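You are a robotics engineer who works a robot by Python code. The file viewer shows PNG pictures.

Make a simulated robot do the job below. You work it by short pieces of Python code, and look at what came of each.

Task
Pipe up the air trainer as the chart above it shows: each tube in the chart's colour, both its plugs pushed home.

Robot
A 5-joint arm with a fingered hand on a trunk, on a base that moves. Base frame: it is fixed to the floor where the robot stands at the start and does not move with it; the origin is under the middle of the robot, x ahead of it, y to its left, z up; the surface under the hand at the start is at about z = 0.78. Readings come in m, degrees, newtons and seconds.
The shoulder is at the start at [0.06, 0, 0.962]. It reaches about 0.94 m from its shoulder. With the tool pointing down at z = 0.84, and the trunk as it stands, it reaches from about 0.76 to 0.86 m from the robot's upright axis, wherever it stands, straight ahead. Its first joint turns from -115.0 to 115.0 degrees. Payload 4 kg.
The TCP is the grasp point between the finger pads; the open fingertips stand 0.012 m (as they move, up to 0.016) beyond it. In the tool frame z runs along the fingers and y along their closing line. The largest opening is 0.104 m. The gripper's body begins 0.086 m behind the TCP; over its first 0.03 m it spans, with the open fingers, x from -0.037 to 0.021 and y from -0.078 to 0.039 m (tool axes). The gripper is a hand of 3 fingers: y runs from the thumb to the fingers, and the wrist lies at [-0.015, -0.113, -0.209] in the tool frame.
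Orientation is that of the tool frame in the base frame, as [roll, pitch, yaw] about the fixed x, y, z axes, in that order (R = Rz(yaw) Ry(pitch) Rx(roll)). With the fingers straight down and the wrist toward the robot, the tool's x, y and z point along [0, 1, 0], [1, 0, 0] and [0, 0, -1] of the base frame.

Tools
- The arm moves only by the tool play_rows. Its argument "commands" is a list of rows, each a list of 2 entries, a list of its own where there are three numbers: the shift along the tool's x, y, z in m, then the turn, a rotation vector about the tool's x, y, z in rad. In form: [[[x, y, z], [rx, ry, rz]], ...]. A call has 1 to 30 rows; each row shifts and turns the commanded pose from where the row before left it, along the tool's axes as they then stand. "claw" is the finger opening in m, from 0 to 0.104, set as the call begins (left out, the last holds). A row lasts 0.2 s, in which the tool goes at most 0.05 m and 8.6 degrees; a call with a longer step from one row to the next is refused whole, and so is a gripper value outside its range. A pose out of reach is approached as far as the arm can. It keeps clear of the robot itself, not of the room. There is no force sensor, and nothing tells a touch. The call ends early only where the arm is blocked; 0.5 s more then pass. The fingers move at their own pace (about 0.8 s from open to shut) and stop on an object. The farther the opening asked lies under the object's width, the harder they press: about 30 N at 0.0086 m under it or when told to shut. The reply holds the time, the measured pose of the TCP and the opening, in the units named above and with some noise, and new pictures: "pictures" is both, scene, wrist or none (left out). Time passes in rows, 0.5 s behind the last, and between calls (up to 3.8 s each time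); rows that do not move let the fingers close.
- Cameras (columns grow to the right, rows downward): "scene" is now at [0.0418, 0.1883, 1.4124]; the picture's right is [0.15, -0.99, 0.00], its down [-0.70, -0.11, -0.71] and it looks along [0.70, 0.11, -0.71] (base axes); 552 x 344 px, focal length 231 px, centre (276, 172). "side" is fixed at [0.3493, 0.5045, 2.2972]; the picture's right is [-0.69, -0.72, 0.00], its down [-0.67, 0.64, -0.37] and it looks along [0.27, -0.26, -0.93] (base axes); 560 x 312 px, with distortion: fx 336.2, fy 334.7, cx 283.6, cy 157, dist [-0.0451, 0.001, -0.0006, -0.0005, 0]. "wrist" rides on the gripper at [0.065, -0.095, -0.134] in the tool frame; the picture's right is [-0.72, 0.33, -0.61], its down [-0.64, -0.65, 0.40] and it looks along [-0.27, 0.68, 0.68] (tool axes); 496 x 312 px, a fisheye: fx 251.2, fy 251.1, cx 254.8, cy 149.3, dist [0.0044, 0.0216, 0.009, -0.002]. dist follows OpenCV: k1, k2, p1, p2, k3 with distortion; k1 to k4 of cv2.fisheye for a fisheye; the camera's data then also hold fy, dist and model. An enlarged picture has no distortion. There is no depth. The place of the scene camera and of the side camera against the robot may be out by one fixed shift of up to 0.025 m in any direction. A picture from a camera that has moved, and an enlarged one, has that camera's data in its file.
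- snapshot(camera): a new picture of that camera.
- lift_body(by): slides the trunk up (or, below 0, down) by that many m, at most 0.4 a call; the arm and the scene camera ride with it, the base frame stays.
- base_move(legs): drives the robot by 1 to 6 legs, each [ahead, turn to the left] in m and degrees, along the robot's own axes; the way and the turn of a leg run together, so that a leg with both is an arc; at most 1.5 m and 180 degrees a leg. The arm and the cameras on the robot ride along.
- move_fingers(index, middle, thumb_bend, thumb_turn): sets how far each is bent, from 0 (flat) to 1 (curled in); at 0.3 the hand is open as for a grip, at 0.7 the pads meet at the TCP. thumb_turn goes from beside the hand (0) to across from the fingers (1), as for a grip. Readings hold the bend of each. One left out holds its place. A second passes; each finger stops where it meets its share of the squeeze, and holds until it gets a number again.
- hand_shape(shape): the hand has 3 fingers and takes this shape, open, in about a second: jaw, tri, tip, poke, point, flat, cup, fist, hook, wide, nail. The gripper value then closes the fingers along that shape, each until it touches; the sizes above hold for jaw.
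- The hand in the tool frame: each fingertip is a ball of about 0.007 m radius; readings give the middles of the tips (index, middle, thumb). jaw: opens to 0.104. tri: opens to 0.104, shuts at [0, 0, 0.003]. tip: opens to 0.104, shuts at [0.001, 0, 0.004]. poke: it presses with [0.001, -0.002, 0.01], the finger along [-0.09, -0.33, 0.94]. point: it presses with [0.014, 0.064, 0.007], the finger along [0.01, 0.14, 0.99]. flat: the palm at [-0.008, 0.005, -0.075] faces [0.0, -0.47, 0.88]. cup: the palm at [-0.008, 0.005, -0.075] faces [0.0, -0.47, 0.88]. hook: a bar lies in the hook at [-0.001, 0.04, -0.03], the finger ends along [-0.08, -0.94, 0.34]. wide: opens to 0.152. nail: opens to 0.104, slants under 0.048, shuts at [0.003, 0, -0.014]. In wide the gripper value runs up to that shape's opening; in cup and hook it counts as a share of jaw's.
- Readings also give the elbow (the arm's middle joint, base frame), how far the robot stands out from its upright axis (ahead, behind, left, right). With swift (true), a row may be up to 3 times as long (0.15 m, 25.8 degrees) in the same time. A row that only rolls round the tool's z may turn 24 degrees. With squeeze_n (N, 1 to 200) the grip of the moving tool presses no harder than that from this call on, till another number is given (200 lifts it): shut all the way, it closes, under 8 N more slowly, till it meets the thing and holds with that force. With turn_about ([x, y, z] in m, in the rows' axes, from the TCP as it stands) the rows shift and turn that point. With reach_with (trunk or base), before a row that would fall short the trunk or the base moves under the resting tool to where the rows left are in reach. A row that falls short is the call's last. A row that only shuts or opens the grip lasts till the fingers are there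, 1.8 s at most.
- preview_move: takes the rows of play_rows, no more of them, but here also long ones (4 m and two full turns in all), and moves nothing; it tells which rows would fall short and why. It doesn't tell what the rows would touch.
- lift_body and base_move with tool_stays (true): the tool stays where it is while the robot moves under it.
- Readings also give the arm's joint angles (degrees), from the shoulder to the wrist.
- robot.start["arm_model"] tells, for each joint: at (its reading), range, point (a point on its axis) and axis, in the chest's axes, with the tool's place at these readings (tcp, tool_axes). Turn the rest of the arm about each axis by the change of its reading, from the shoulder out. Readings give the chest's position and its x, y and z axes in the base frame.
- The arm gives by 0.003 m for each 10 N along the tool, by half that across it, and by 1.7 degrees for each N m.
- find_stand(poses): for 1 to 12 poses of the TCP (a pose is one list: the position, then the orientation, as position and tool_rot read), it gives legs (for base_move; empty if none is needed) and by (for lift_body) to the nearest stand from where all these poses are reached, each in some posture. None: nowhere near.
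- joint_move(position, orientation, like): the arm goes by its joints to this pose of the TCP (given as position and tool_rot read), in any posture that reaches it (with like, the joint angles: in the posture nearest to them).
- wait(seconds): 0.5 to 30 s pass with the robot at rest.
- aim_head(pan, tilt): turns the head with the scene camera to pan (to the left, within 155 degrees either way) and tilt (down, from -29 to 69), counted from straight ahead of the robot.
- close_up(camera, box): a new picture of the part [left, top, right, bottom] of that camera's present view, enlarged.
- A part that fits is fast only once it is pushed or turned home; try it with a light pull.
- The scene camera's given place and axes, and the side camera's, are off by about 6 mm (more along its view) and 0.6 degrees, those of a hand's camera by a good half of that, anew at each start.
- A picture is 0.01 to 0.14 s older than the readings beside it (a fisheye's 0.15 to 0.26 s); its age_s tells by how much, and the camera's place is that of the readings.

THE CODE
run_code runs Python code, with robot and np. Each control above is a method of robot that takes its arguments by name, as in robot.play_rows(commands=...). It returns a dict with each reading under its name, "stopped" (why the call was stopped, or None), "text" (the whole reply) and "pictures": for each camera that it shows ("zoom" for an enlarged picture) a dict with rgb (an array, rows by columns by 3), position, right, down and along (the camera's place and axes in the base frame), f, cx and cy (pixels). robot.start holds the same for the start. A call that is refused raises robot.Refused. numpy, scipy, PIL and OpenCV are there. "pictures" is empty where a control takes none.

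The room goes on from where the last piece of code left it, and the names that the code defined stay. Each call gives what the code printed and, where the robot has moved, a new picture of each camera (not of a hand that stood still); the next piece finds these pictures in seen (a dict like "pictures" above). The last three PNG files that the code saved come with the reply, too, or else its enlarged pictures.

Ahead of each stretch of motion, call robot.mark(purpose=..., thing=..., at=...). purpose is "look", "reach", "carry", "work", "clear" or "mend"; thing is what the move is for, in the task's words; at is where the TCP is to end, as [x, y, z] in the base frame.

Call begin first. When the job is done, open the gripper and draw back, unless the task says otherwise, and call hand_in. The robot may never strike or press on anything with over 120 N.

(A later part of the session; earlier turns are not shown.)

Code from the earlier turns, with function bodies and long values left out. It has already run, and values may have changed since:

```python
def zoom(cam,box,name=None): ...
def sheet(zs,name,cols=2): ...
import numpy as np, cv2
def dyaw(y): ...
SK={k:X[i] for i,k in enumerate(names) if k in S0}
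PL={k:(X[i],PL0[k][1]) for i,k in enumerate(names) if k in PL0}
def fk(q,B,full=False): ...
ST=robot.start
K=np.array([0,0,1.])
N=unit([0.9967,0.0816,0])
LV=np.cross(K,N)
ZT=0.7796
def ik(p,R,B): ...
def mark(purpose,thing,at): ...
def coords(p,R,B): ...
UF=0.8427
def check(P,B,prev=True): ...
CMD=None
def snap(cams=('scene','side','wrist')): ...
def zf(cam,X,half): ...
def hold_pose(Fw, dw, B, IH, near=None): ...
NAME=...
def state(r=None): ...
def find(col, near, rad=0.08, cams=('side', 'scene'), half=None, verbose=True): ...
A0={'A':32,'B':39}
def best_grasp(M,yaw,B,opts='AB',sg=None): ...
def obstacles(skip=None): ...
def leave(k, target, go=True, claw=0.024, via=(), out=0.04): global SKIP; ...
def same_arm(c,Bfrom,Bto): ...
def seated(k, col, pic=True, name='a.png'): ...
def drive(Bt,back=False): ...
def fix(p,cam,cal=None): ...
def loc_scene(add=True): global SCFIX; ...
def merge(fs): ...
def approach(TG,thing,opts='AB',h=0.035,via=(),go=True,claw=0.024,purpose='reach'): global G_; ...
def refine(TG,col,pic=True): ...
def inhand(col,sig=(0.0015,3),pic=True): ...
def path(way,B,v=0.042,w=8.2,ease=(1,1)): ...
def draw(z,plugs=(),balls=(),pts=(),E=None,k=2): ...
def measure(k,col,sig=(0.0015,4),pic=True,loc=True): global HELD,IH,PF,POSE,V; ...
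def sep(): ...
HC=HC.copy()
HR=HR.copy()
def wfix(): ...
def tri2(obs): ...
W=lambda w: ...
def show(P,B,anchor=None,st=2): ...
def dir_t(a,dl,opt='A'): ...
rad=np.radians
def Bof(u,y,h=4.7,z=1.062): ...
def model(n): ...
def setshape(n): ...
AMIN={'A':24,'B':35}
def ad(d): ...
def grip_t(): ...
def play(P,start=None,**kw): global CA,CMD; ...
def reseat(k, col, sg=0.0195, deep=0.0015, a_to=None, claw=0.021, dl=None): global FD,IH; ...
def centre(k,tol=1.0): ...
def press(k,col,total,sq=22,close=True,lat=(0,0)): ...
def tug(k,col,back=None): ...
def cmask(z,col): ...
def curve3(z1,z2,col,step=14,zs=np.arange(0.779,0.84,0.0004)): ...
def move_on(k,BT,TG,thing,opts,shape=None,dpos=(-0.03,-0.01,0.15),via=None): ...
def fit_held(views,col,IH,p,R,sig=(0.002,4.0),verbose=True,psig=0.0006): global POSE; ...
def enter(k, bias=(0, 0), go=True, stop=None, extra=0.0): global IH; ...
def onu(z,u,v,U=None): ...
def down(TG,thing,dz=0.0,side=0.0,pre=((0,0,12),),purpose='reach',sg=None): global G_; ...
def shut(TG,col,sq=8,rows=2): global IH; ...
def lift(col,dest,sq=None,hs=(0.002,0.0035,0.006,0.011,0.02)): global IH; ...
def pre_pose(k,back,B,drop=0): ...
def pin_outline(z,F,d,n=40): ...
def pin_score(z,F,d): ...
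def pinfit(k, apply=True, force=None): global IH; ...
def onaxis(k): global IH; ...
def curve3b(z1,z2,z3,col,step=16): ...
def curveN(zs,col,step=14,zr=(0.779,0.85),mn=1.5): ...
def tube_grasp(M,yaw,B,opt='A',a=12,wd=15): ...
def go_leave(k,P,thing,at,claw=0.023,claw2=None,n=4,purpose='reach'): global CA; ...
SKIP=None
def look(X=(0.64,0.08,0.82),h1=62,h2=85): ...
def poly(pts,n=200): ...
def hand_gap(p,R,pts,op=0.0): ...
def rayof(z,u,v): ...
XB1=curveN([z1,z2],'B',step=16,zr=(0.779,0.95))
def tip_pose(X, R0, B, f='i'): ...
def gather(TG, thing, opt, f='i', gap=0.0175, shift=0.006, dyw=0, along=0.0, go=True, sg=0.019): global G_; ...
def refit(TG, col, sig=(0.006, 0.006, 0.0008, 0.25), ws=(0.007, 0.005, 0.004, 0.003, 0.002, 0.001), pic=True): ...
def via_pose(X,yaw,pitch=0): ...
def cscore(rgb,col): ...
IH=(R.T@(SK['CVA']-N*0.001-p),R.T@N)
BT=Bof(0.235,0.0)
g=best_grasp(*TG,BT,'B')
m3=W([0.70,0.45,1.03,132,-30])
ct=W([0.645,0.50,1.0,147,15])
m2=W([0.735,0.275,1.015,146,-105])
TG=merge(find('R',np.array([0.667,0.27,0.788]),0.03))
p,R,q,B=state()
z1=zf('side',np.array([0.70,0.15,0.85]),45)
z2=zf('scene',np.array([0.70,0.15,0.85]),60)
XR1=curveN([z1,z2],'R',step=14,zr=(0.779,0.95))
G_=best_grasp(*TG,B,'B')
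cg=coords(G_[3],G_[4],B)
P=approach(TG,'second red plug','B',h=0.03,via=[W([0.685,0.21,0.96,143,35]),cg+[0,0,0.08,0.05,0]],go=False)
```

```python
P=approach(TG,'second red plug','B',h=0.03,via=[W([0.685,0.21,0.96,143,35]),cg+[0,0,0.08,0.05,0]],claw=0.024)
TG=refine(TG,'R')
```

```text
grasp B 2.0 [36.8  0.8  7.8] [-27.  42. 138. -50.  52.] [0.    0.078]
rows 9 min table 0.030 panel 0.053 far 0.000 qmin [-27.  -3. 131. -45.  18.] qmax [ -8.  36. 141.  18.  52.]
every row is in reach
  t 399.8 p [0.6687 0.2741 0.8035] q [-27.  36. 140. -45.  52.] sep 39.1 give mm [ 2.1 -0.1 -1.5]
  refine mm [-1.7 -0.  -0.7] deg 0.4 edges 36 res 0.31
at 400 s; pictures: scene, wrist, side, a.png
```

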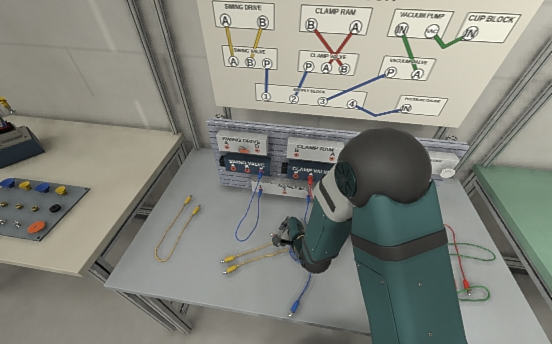

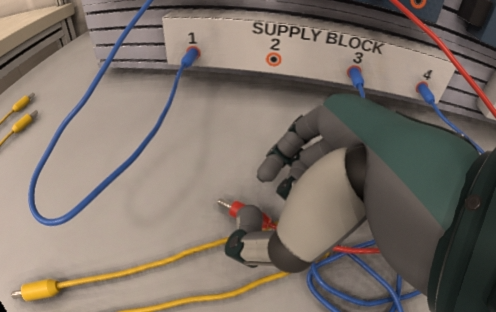

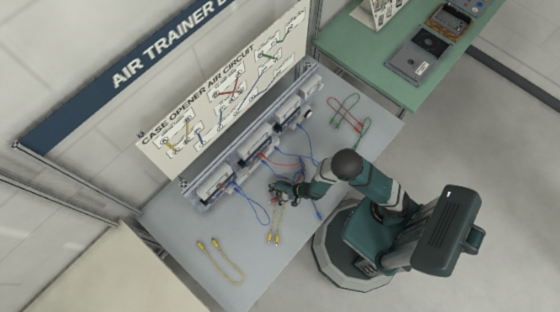

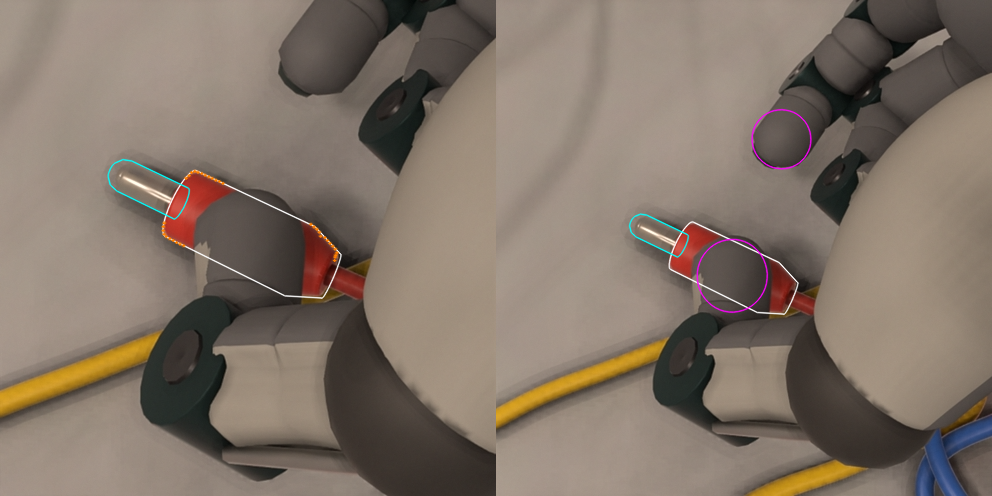

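```python
down(TG,'second red plug',dz=-0.0005,side=0.0048,pre=((0,-1,12),),sg=0.0178)
TG=refit(TG,'R',sig=(0.002,0.002,0.0008,0.04),ws=(0.003,0.002,0.001))
```

```text
rows 4 min table -0.001 panel 0.074 far 0.000 qmin [-27.  37. 139. -51.  52.] qmax [-27.  42. 140. -47.  52.]
every row is in reach
  t 401.4 p [0.6583 0.275  0.7757] q [-27.  42. 139. -51.  52.] sep 39.1 give mm [-2.1 -0.3  1.9]
  refit mm [0.2 1.  0.8] yaw 72.8 edges 112 res 0.89 tips in plug frame [[-1.7, -11.8, -1.0], [-10.3, 26.3, 1.2]]
at 402 s; pictures: scene, wrist, side, a.png
```

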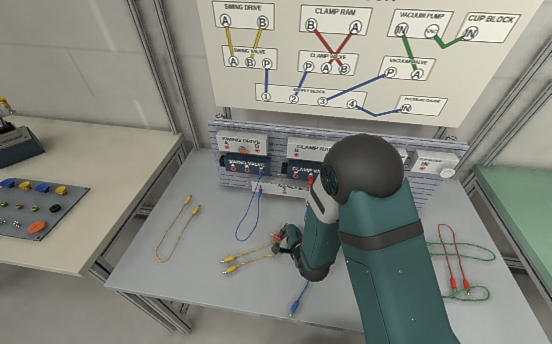

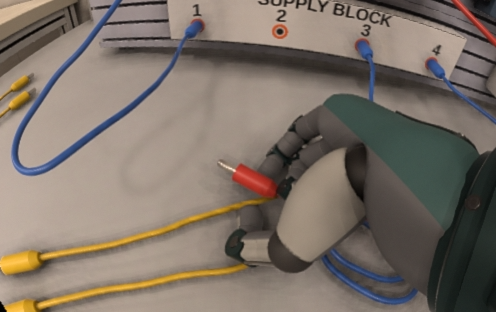

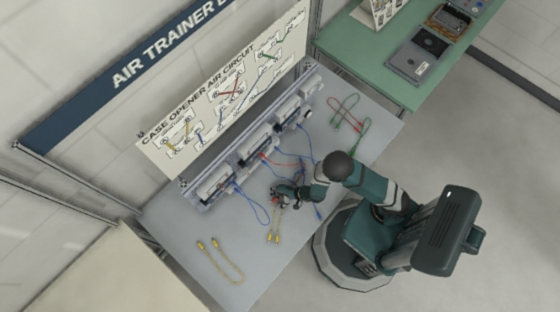

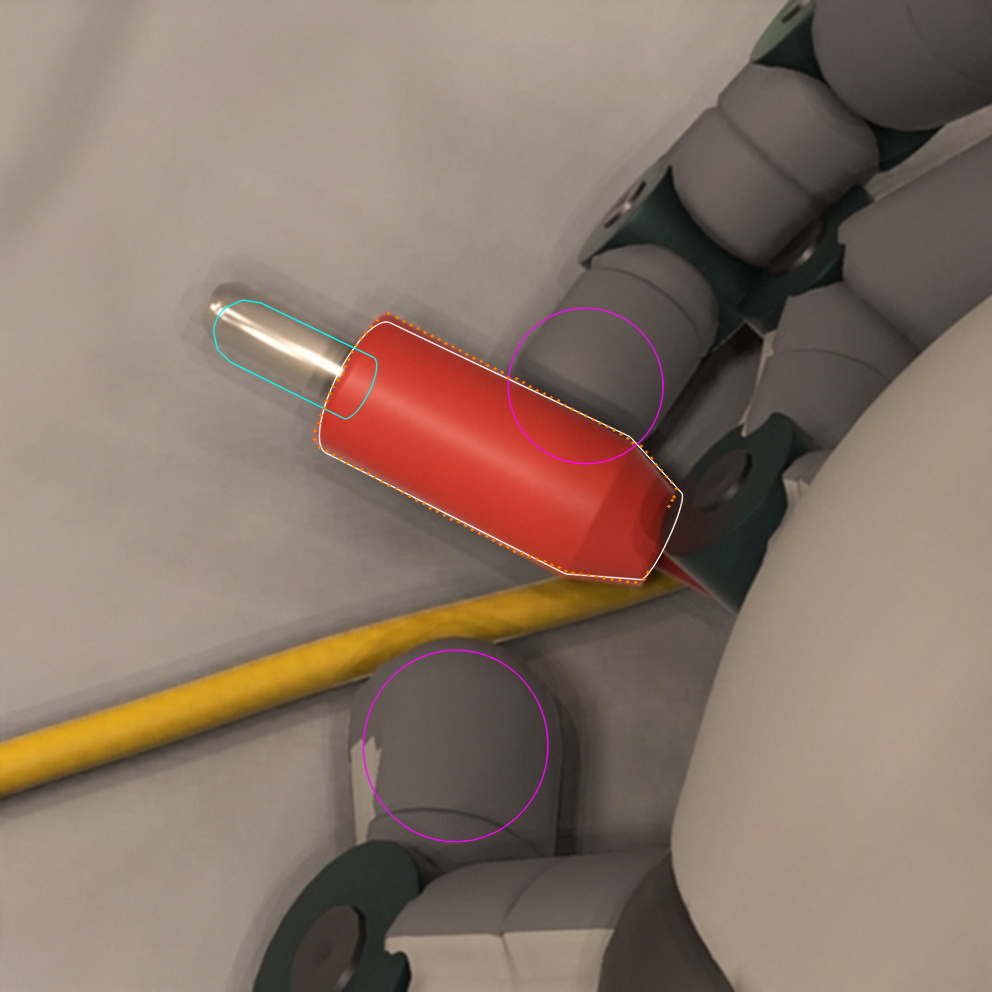

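```python
def shut(TG,col,sq=8,rows=2,shift=(0,0,0)):
    global IH
    M,y=TG; d=dyaw(y); st=CMD; v=(d*shift[0]+np.cross(K,d)*shift[1]+K*shift[2])*1e-3
    play([(st[0]+v,st[1])]*rows,start=st,claw=0.0,squeeze_n=sq)
    p,R,q,B=state(); tp=np.array(ST['fingertips']); ih=(R.T@(M+d*.015-p),R.T@d); mid=(tp[0]+tp[2])/2
    c=ih[0]+ih[1]*((mid-ih[0])@ih[1]); IH=(ih[0]+np.array([0,mid[1]-c[1],0]),ih[1]); wfix(); print('  sep %.1f'%sep(),tp[[0,2]].tolist())
    IH=inhand(col,sig=(0.002,7))
shut(TG,'R',sq=12,shift=(2,0,0))
```

```text
t 402.4 p [0.6595 0.2769 0.7755] q [-28.  42. 139. -50.  52.] sep 27.4 give mm [-1.5 -0.3  1.7]
  sep 27.4 [[0.0034, 0.0116, -0.0127], [0.0029, -0.0157, -0.0151]]
  fit: moved mm [ 2.8  0.4 -1.7] turned 29.8 pose [ 0.5 -0.6  0.5] edges [('wrist', 82, 10, 0.4), ('side', 88, 9, 0.73), ('scene', 67, 21, 0.53)] tip sd [0.3 0.2 0.6]
  a 21.2 delta -12.4 sg 18.3 off [ 1.1  0.5 -2.5]
at 402 s; pictures: scene, wrist, side, a.png
```

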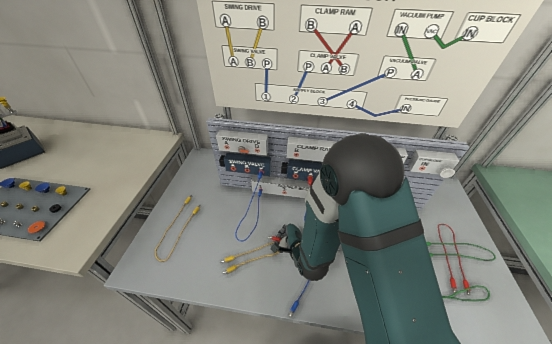

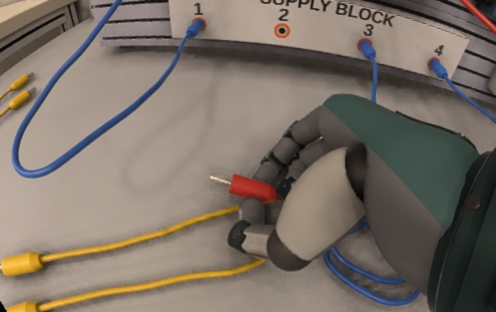

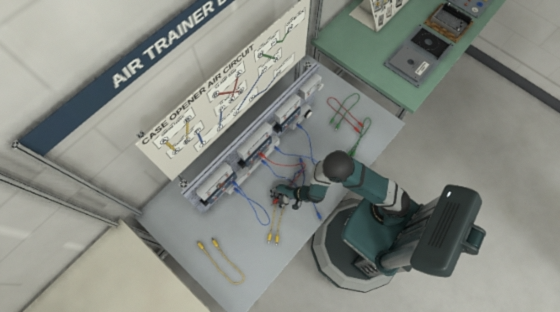

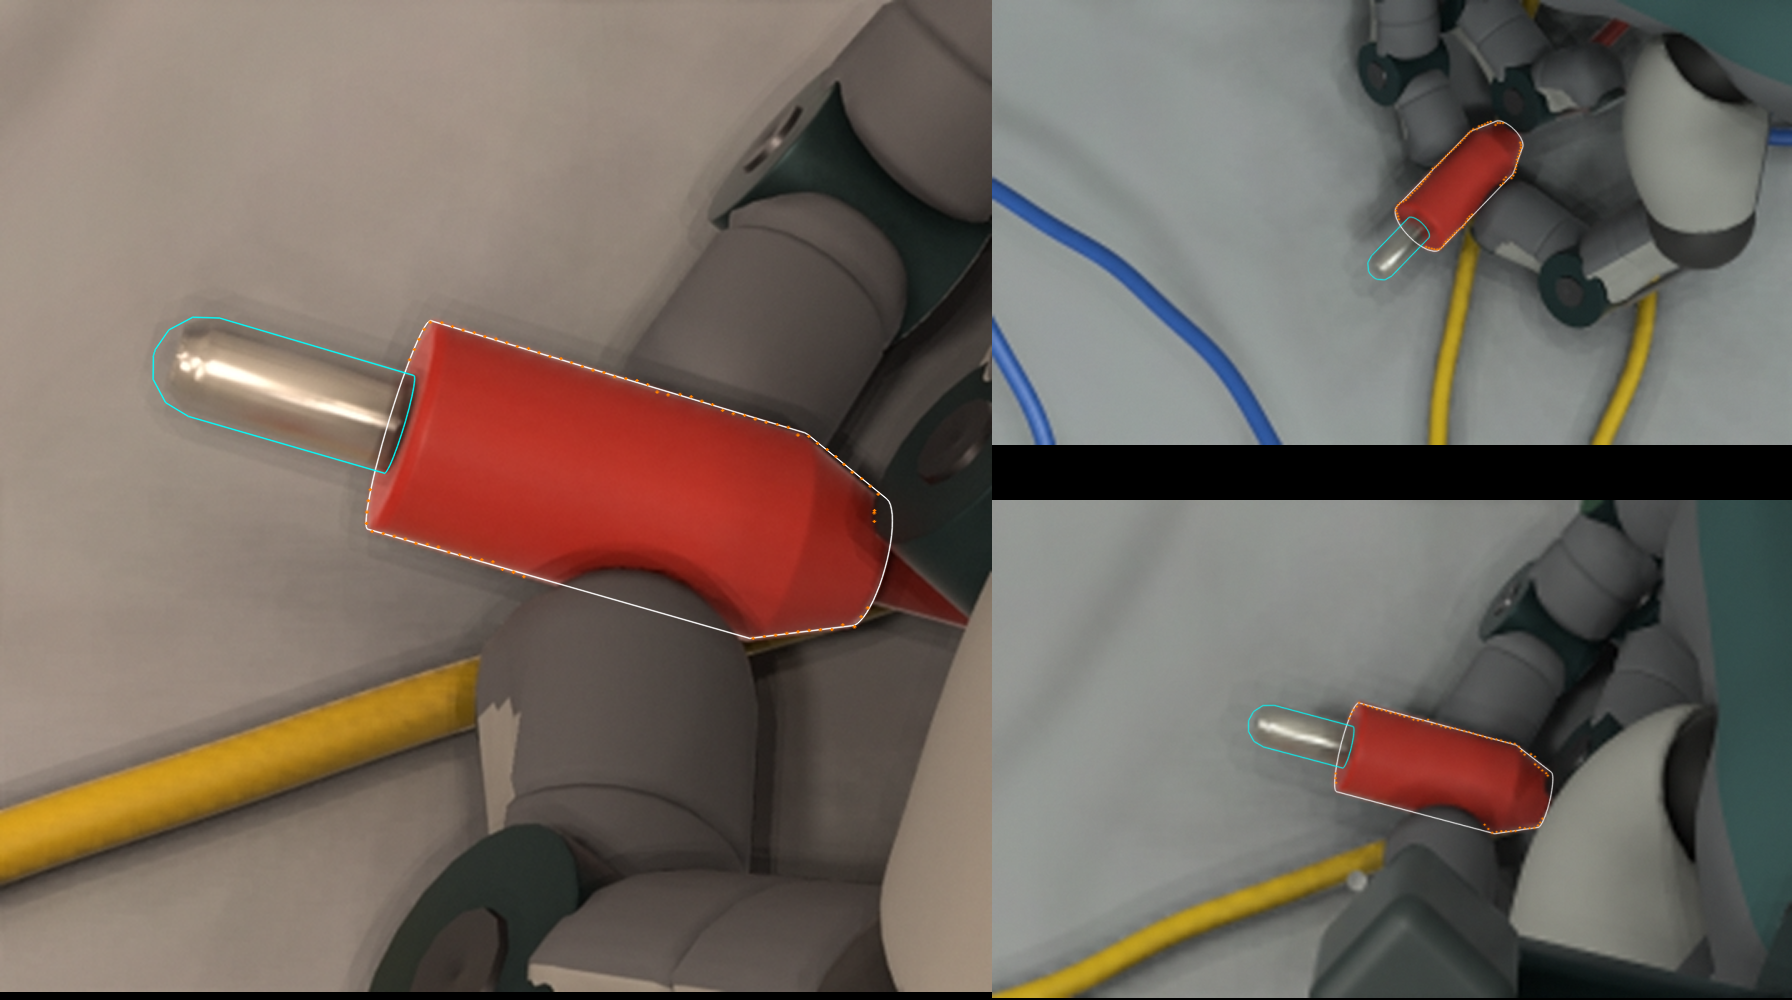

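```python
lift('R','CRA',sq=16); print(ad(IH[1]),grip_t()[1])
```

```text
t 404.0 p [0.6593 0.2758 0.7944] q [-28.  38. 140. -47.  52.] sep 22.1 give mm [-1.8 -1.4  0.6]
  fit: moved mm [ 0.1 -0.2 -0.8] turned 2.0 pose [0.3 0.3 0.5] edges [('wrist', 78, 7, 0.32), ('side', 100, 0, 0.74), ('scene', 62, 24, 0.5)] tip sd [0.3 0.3 0.5]
  a 19.9 delta -10.8 sg 17.5 off [ 1.   0.4 -2.6]
(np.float64(19.859224274612327), np.float64(-10.835966038846344), 'B') 0.01749071014246454
at 404 s; pictures: scene, wrist, side, a.png, b.png
```

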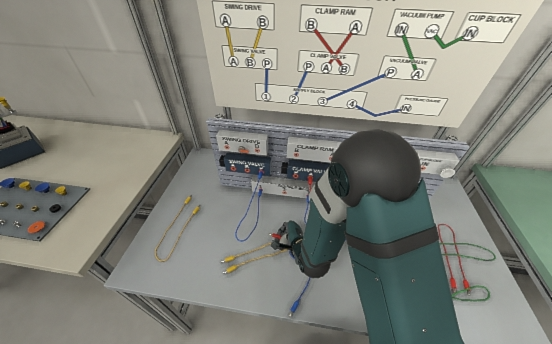

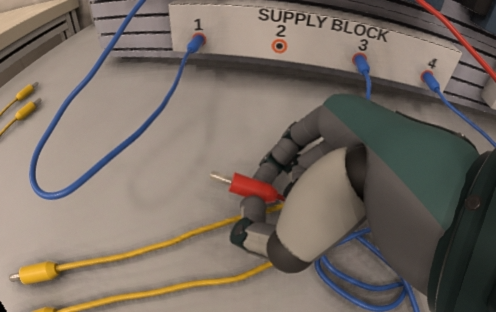

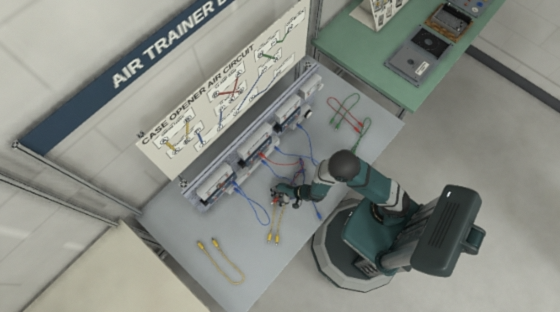

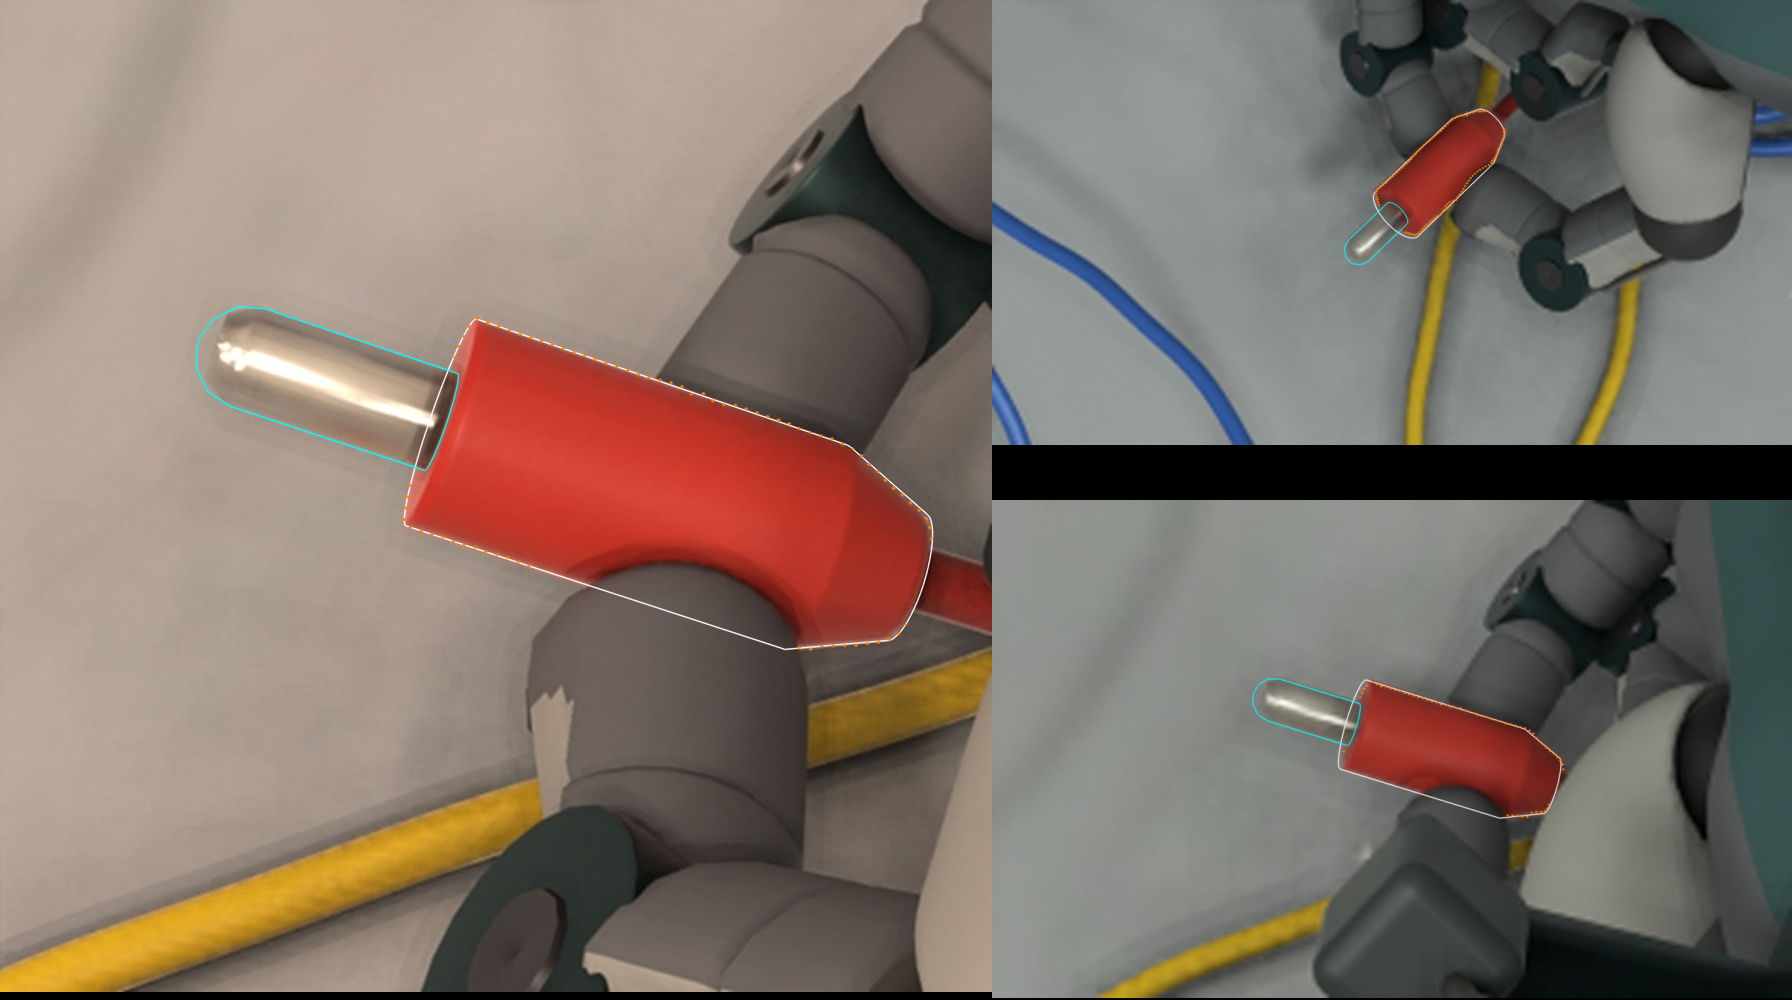

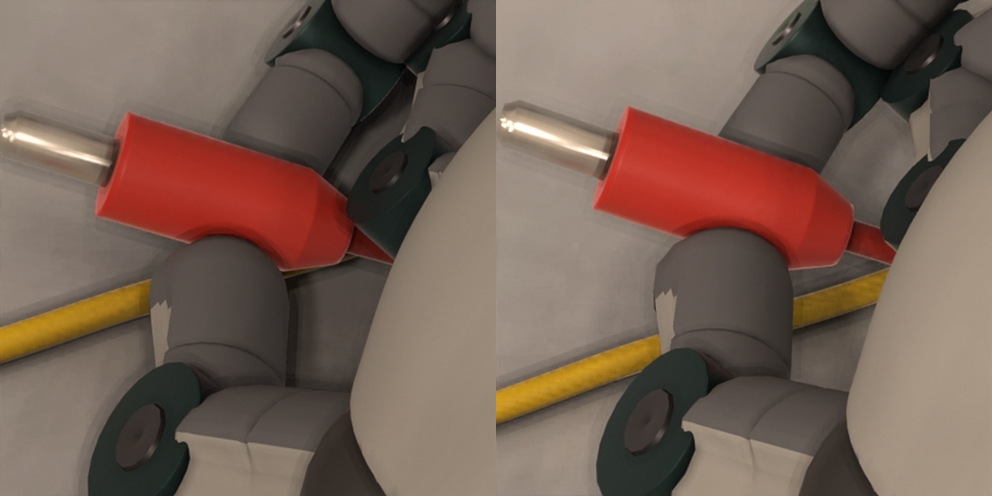

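```python
snap(('scene','side')); a_=fix(zoom('scene',[200,20,480,150]),'scene'); b_=fix(zoom('side',[130,30,320,190]),'side')
sheet([draw(a_,k=2)],'a.png',1); sheet([draw(b_,k=2)],'b.png',1)
```

```text
at 404 s; pictures: a.png, b.png
```

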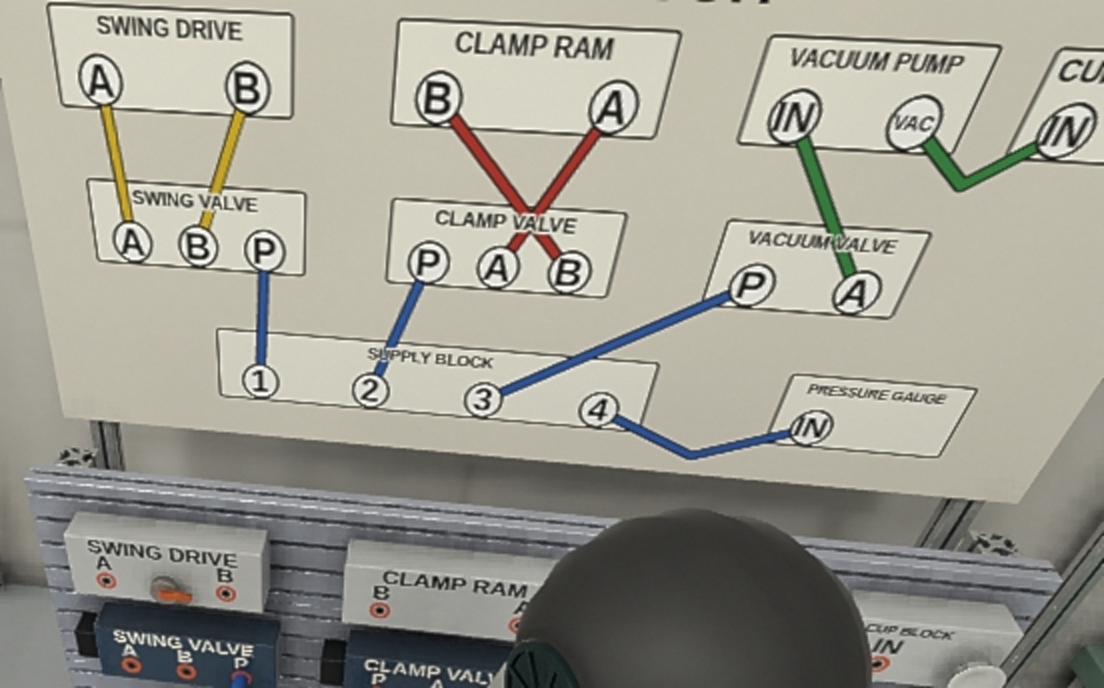

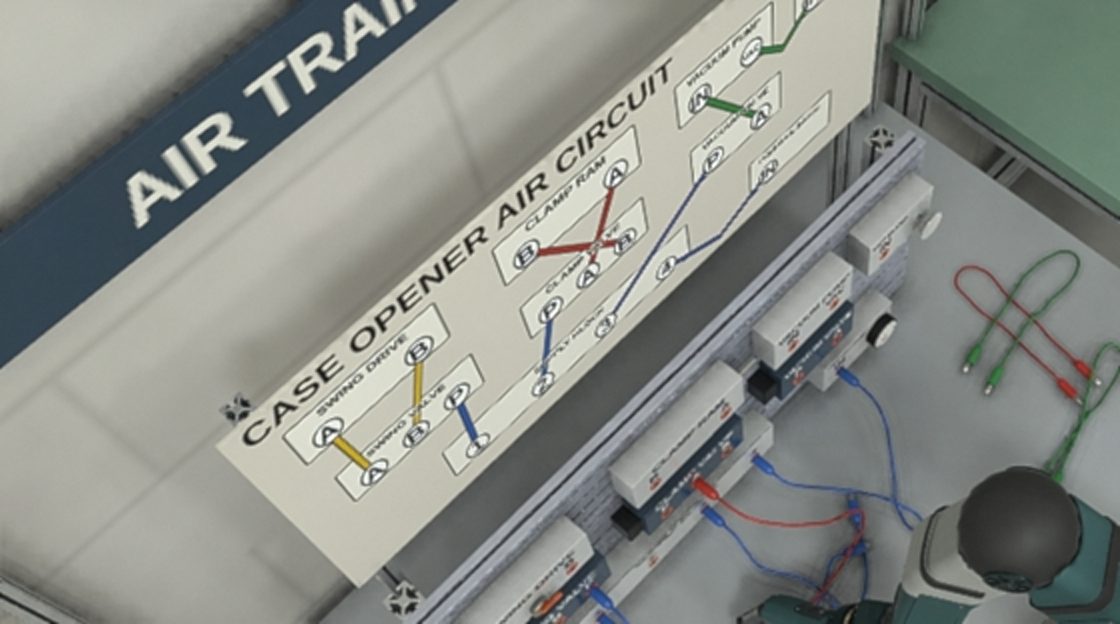

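```python
for nm,ua,ub in(('4',(598,410),(666,267)),('1',(260,381),(478,446)),('ramA',(613,107),(617,175)),('corner',(63,416),(357,586)),('board',(1060,577),(921,140))):
    X,e=tri2([(a_,ua[0]/2,ua[1]/2),(b_,ub[0]/2,ub[1]/2)]); print(nm,X.round(3),'u %.3f'%(X@N),e)
def clear(p,R,B):
    q,e,far=ik(p,R,B); pts=fk(q,B,True)[2]
    C=np.vstack([p+HC@R.T]+[pts[2]+(pts[3]-pts[2])*t for t in(0,.25,.5,.75)]); r=np.r_[HR,[.052,.05,.048,.046]]
    dz=C[:,2]-r-ZT; dz[C@N+r<0.45]=1
    v=C@LV; side=np.maximum(0,np.maximum(-0.285-v,v-0.47)); u=C@N
    du=np.sqrt(np.maximum(UF-u,0)**2+side**2+np.maximum(0,C[:,2]-1.085)**2)-r     # the boxes
    du=np.minimum(du,np.hypot(np.maximum(0.885-u,0),np.maximum(0,side-0.06))-r)      # backboard and chart
    oc,orr=obstacles(SKIP); do=(np.linalg.norm(C[:,None]-oc[None],axis=2)-orr).min(1)-r
    return dz[2:].min(),min(du[2:].min(),do.min()),q,far
p,R,q,B=state(); g,sg=grip_t()
for a in(10,15,20,25,30,35):
    h=hold_pose(SK['CRA']-N*sg,N,B,(g,dir_t(a,-11,'B'))); c=clear(*h,B); print(a,np.round(c[1],3),np.degrees(c[2]).round(0),(h[0]+h[1]@HC[-2]).round(3))
```

```text
4 [0.949 0.113 1.159] u 0.955 [array([ 0.3, -0.1]), array([-0.1,  0.2])]
1 [0.926 0.376 1.16 ] u 0.954 [array([-0.1,  0. ]), array([ 0. , -0.1])]
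ramA [0.943 0.152 1.359] u 0.952 [array([ 0.2, -0.1]), array([-0.1,  0.1])]
corner [0.915 0.546 1.112] u 0.957 [array([ 0.4, -0.2]), array([-0.1,  0.4])]
board [ 0.907 -0.227  1.096] u 0.885 [array([-1., -0.]), array([ 0.4, -0.3])]
10 -0.019 [ -8.  24.  89.  65. 113.] [0.882 0.133 1.192]
15 -0.012 [ -9.  22.  94.  60. 117.] [0.87  0.126 1.195]
20 0.0 [ -9.  19.  97.  54. 120.] [0.859 0.12  1.198]
25 0.007 [ -9.  18. 101.  49. 124.] [0.847 0.113 1.199]
30 0.007 [ -9.  16. 104.  43. 128.] [0.835 0.107 1.199]
35 0.007 [-10.  14. 108.  38. 132.] [0.824 0.1   1.199]
at 404 s; pictures: none, as the robot has not moved
```

```python
def clear(p,R,B):
    q,e,far=ik(p,R,B); pts=fk(q,B,True)[2]
    C=np.vstack([p+HC@R.T]+[pts[2]+(pts[3]-pts[2])*t for t in(0,.25,.5,.75)]); r=np.r_[HR,[.052,.05,.048,.046]]
    dz=C[:,2]-r-ZT; dz[C@N+r<0.45]=1
    v=C@LV; side=np.maximum(0,np.maximum(-0.285-v,v-0.47)); u=C@N
    du=np.sqrt(np.maximum(UF-u,0)**2+side**2+np.maximum(0,C[:,2]-1.085)**2)-r     # the boxes
    du=np.minimum(du,np.sqrt(np.maximum(0.885-u,0)**2+np.maximum(0,side-0.06)**2+np.maximum(0,C[:,2]-1.1)**2)-r)   # backboard
    du=np.minimum(du,0.95-u-r)      # chart
    oc,orr=obstacles(SKIP); do=(np.linalg.norm(C[:,None]-oc[None],axis=2)-orr).min(1)-r
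    return dz[2:].min(),min(du[2:].min(),do.min()),q,far
AMIN['B']=18; A0['B']=35
c0=coords(*CMD,B); c3=pre_pose('CRA',0.027,B); c2=pre_pose('CRA',0.06,B)+np.r_[LV*0.005+K*0.004,0,0]
way=[c0,c0+[0.003,-0.002,0.04,0.02,0],via_pose([0.675,0.255,0.92],78,22),via_pose([0.70,0.19,1.01],35,18),c2,c3]
for w in way: print(w[:3].round(3),np.degrees(w[3:]).round(0))
P=path(way,B,v=0.034); show(P,B,anchor=SK['CVA']-N*0.03,st=2); print([round(hand_gap(*x,XR1[2:16][XR1[2:16,2]>0.88])[0],3) for x in P]); check(P,B)
```

```text
[0.661 0.277 0.794] [130.  52.]
[0.664 0.275 0.834] [131.  52.]
[0.676 0.262 0.904] [136.  66.]
[0.7   0.2   0.995] [153.  98.]
[0.758 0.152 1.019] [171. 121.]
[0.791 0.149 1.015] [171. 120.]
[0.662 0.277 0.809] [-27.  35. 141. -45.  52.] [0.034 0.079] head 94 pitch 17 len 0.192 dir 156/-36
[0.669 0.27  0.87 ] [-26.  21. 142. -29.  57.] [0.092 0.07 ] head 88 pitch 19 len 0.155 dir 157/-19
[0.679 0.256 0.92 ] [-24.  11. 140. -13.  71.] [0.134 0.048] head 72 pitch 23 len 0.133 dir 162/-1
[0.687 0.232 0.961] [-21.   4. 137.   3.  83.] [0.169 0.061] head 56 pitch 23 len 0.128 dir 171/17
[0.696 0.207 0.99 ] [-18.   0. 133.  17.  95.] [0.194 0.078] head 39 pitch 20 len 0.132 dir -177/30
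[0.711 0.184 1.005] [-15.   1. 126.  31. 106.] [0.208 0.091] head 25 pitch 13 len 0.134 dir -165/38
[0.732 0.163 1.015] [-12.   6. 117.  45. 117.] [0.218 0.096] head 11 pitch 4 len 0.132 dir -151/46
[0.78  0.15  1.017] [-10.  13. 105.  52. 121.] [0.22  0.045] head 5 pitch -0 len 0.117 dir -121/56
[0.791 0.149 1.015] [ -9.  15. 103.  52. 120.] [0.218 0.034] head 5 pitch -0 len 0.113 dir -111/57
[np.float64(0.064), np.float64(0.055), np.float64(0.043), np.float64(0.038), np.float64(0.025), np.float64(0.022), np.float64(0.031), np.float64(0.043), np.float64(0.051), np.float64(0.059), np.float64(0.066), np.float64(0.072), np.float64(0.079), np.float64(0.086), np.float64(0.089), np.float64(0.092)]
rows 16 min table 0.034 panel 0.034 far 0.000 qmin [-27.   0. 103. -45.  52.] qmax [ -9.  35. 142.  52. 121.]
every row is in reach
at 404 s; pictures: scene, wrist, side
```

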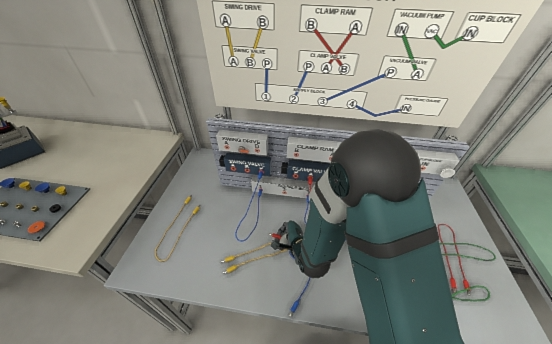

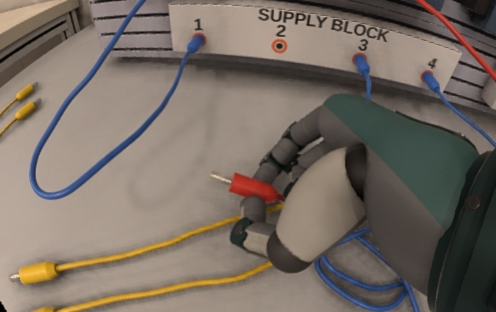

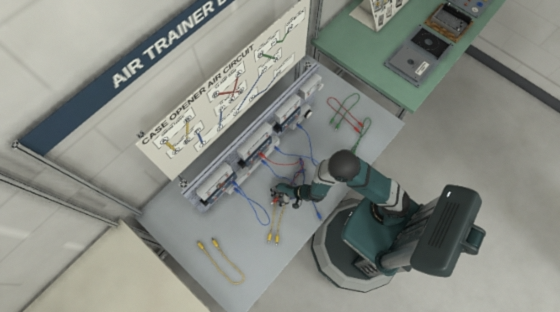

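```python
mark('carry','red plug to socket '+NAME['CRA'],SK['CRA']-N*.018); play(P,start=CMD); wfix()
measure('CRA','R',sig=(0.0015,7)); print(ad(IH[1]),grip_t()[1]); sheet([draw(zf('side',np.array([0.68,0.18,0.88]),70),k=1),draw(zf('scene',np.array([0.68,0.18,0.88]),90),k=1)],'b.png',2)
```

```text
t 407.7 p [0.789  0.1491 1.0145] q [ -9.  15. 104.  53. 120.] sep 22.6 give mm [-2.3  0.1 -0.4]
  localize [('CRA', 2.0), ('VPI', 2.0)] shift mm [ 0.1 -1.9  0.6] deg [-0.01 -0.01 -0.11] res [-0.6 -0.2  0.9 -0.1]
  fit: moved mm [ 0.3  0.1 -0.5] turned 4.7 pose [0.1 0.2 0.1] edges [('wrist', 77, 6, 0.45), ('side', 21, 20, 0.46), ('scene', 53, 12, 0.78)] tip sd [0.2 0.2 0.3]
  a 17.5 delta -6.7 sg 17.1 off [ 1.2  0.2 -3.7]
  tip off [-14.3  -4.8   0.1] face off [-29.2  -3.6   0.4] dir deg [-4.7 -1. ]
(np.float64(17.507206776957997), np.float64(-6.7128013414210015), 'B') 0.017087325015724512
at 409 s; pictures: scene, wrist, side, a.png, b.png
```

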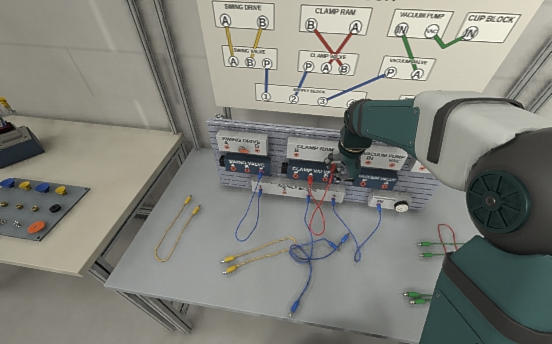

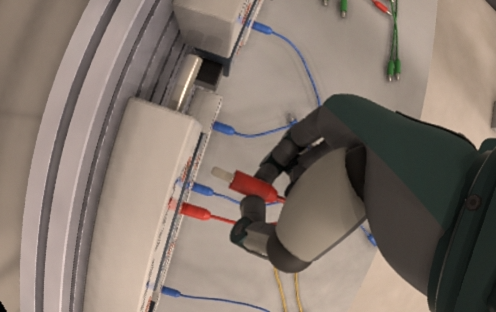

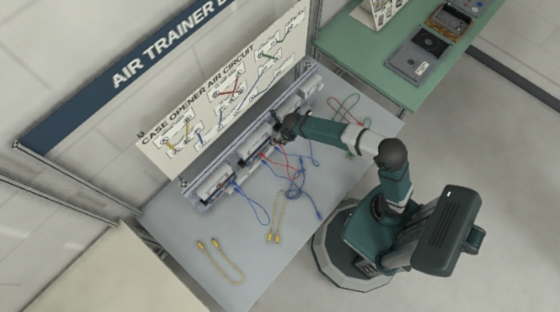

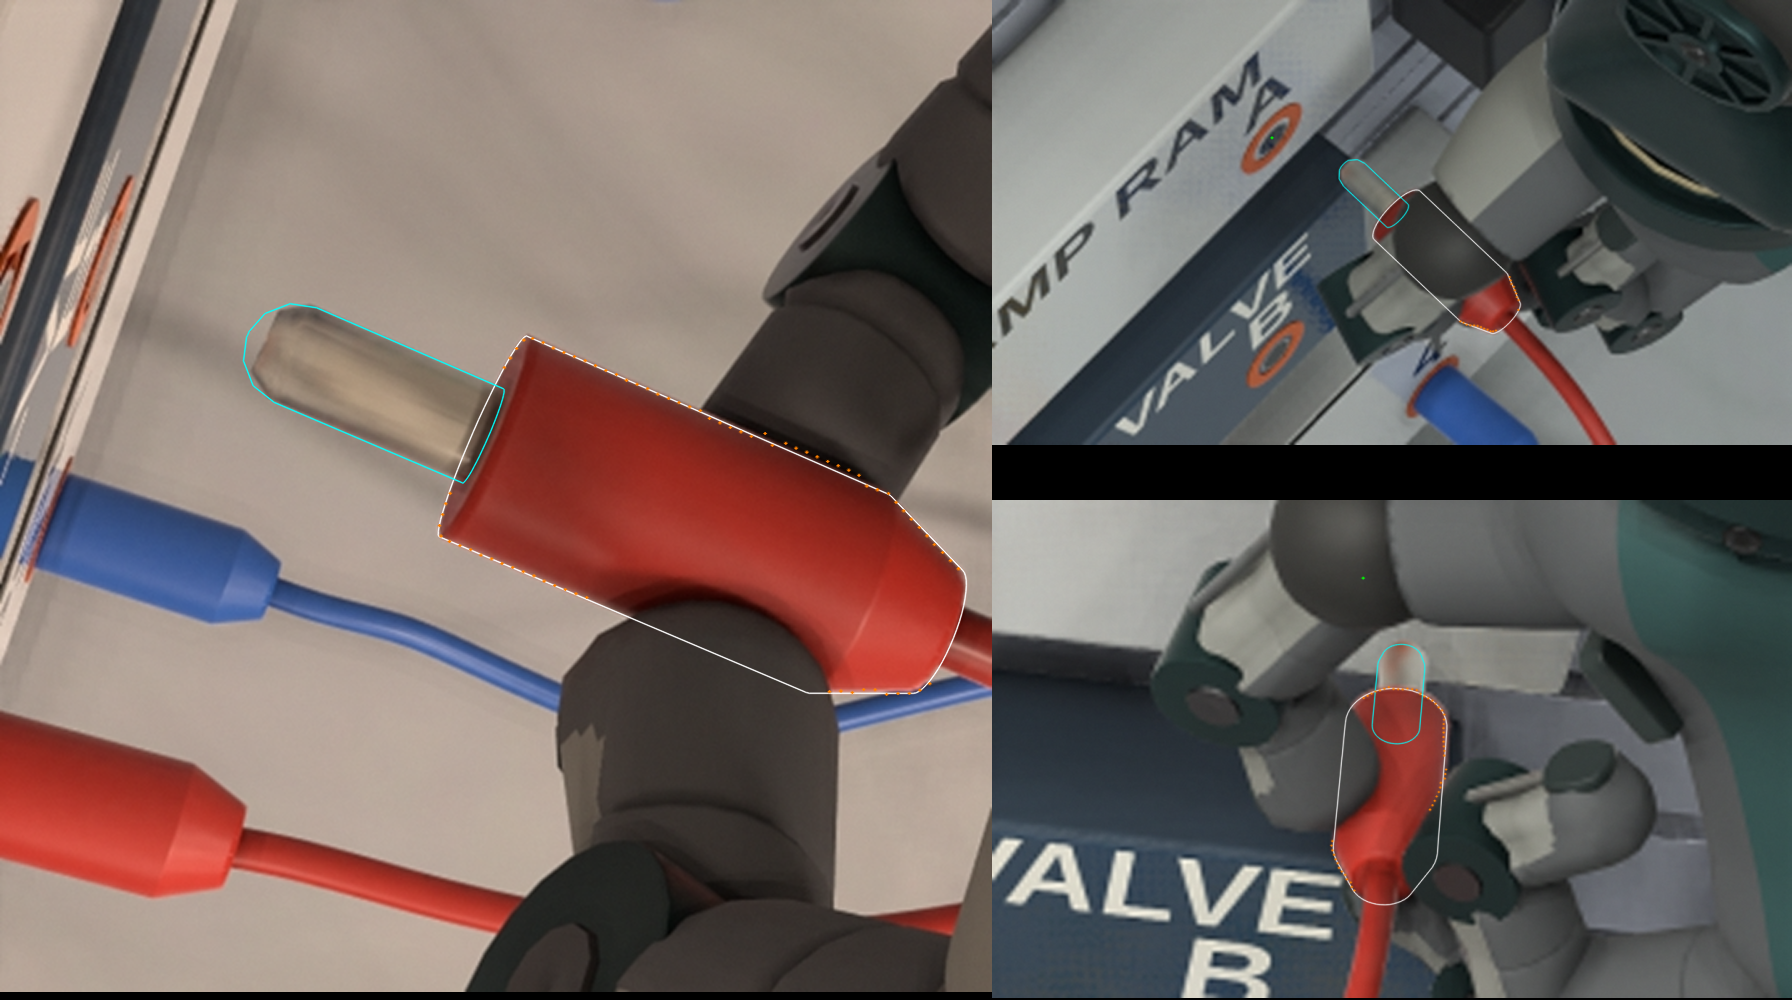

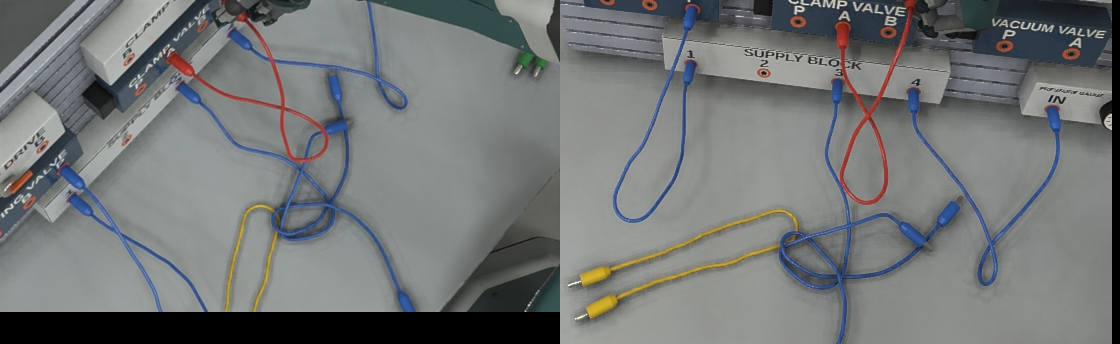

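```python
enter('CRA',stop=-0.002); measure('CRA','R',sig=(0.001,2))
```

```text
rows 2 min table 0.217 panel 0.027 far 0.000 qmin [ -9.  16. 102.  51. 116.] qmax [ -9.  16. 103.  51. 116.]
every row is in reach
  t 409.6 p [0.8007 0.1523 1.0139] q [ -9.  17. 102.  52. 116.] sep 22.0 give mm [ 0.7  1.7 -0.3]
  localize [] shift mm [0. 0. 0.] deg [0. 0. 0.] res []
  fit: moved mm [ 0.1 -0.2 -0.6] turned 1.0 pose [ 0.  -1.1 -0. ] edges [('wrist', 75, 6, 0.41), ('side', 17, 20, 1.21), ('scene', 64, 6, 0.63)] tip sd [0.2 0.1 0.3]
  a 17.0 delta -7.5 sg 17.9 off [ 1.4  0.3 -4.3]
  tip off [-1.9  0.5  0.5] face off [-16.9   0.5   0.3] dir deg [-0.1  1. ]
at 410 s; pictures: scene, wrist, side, a.png
```

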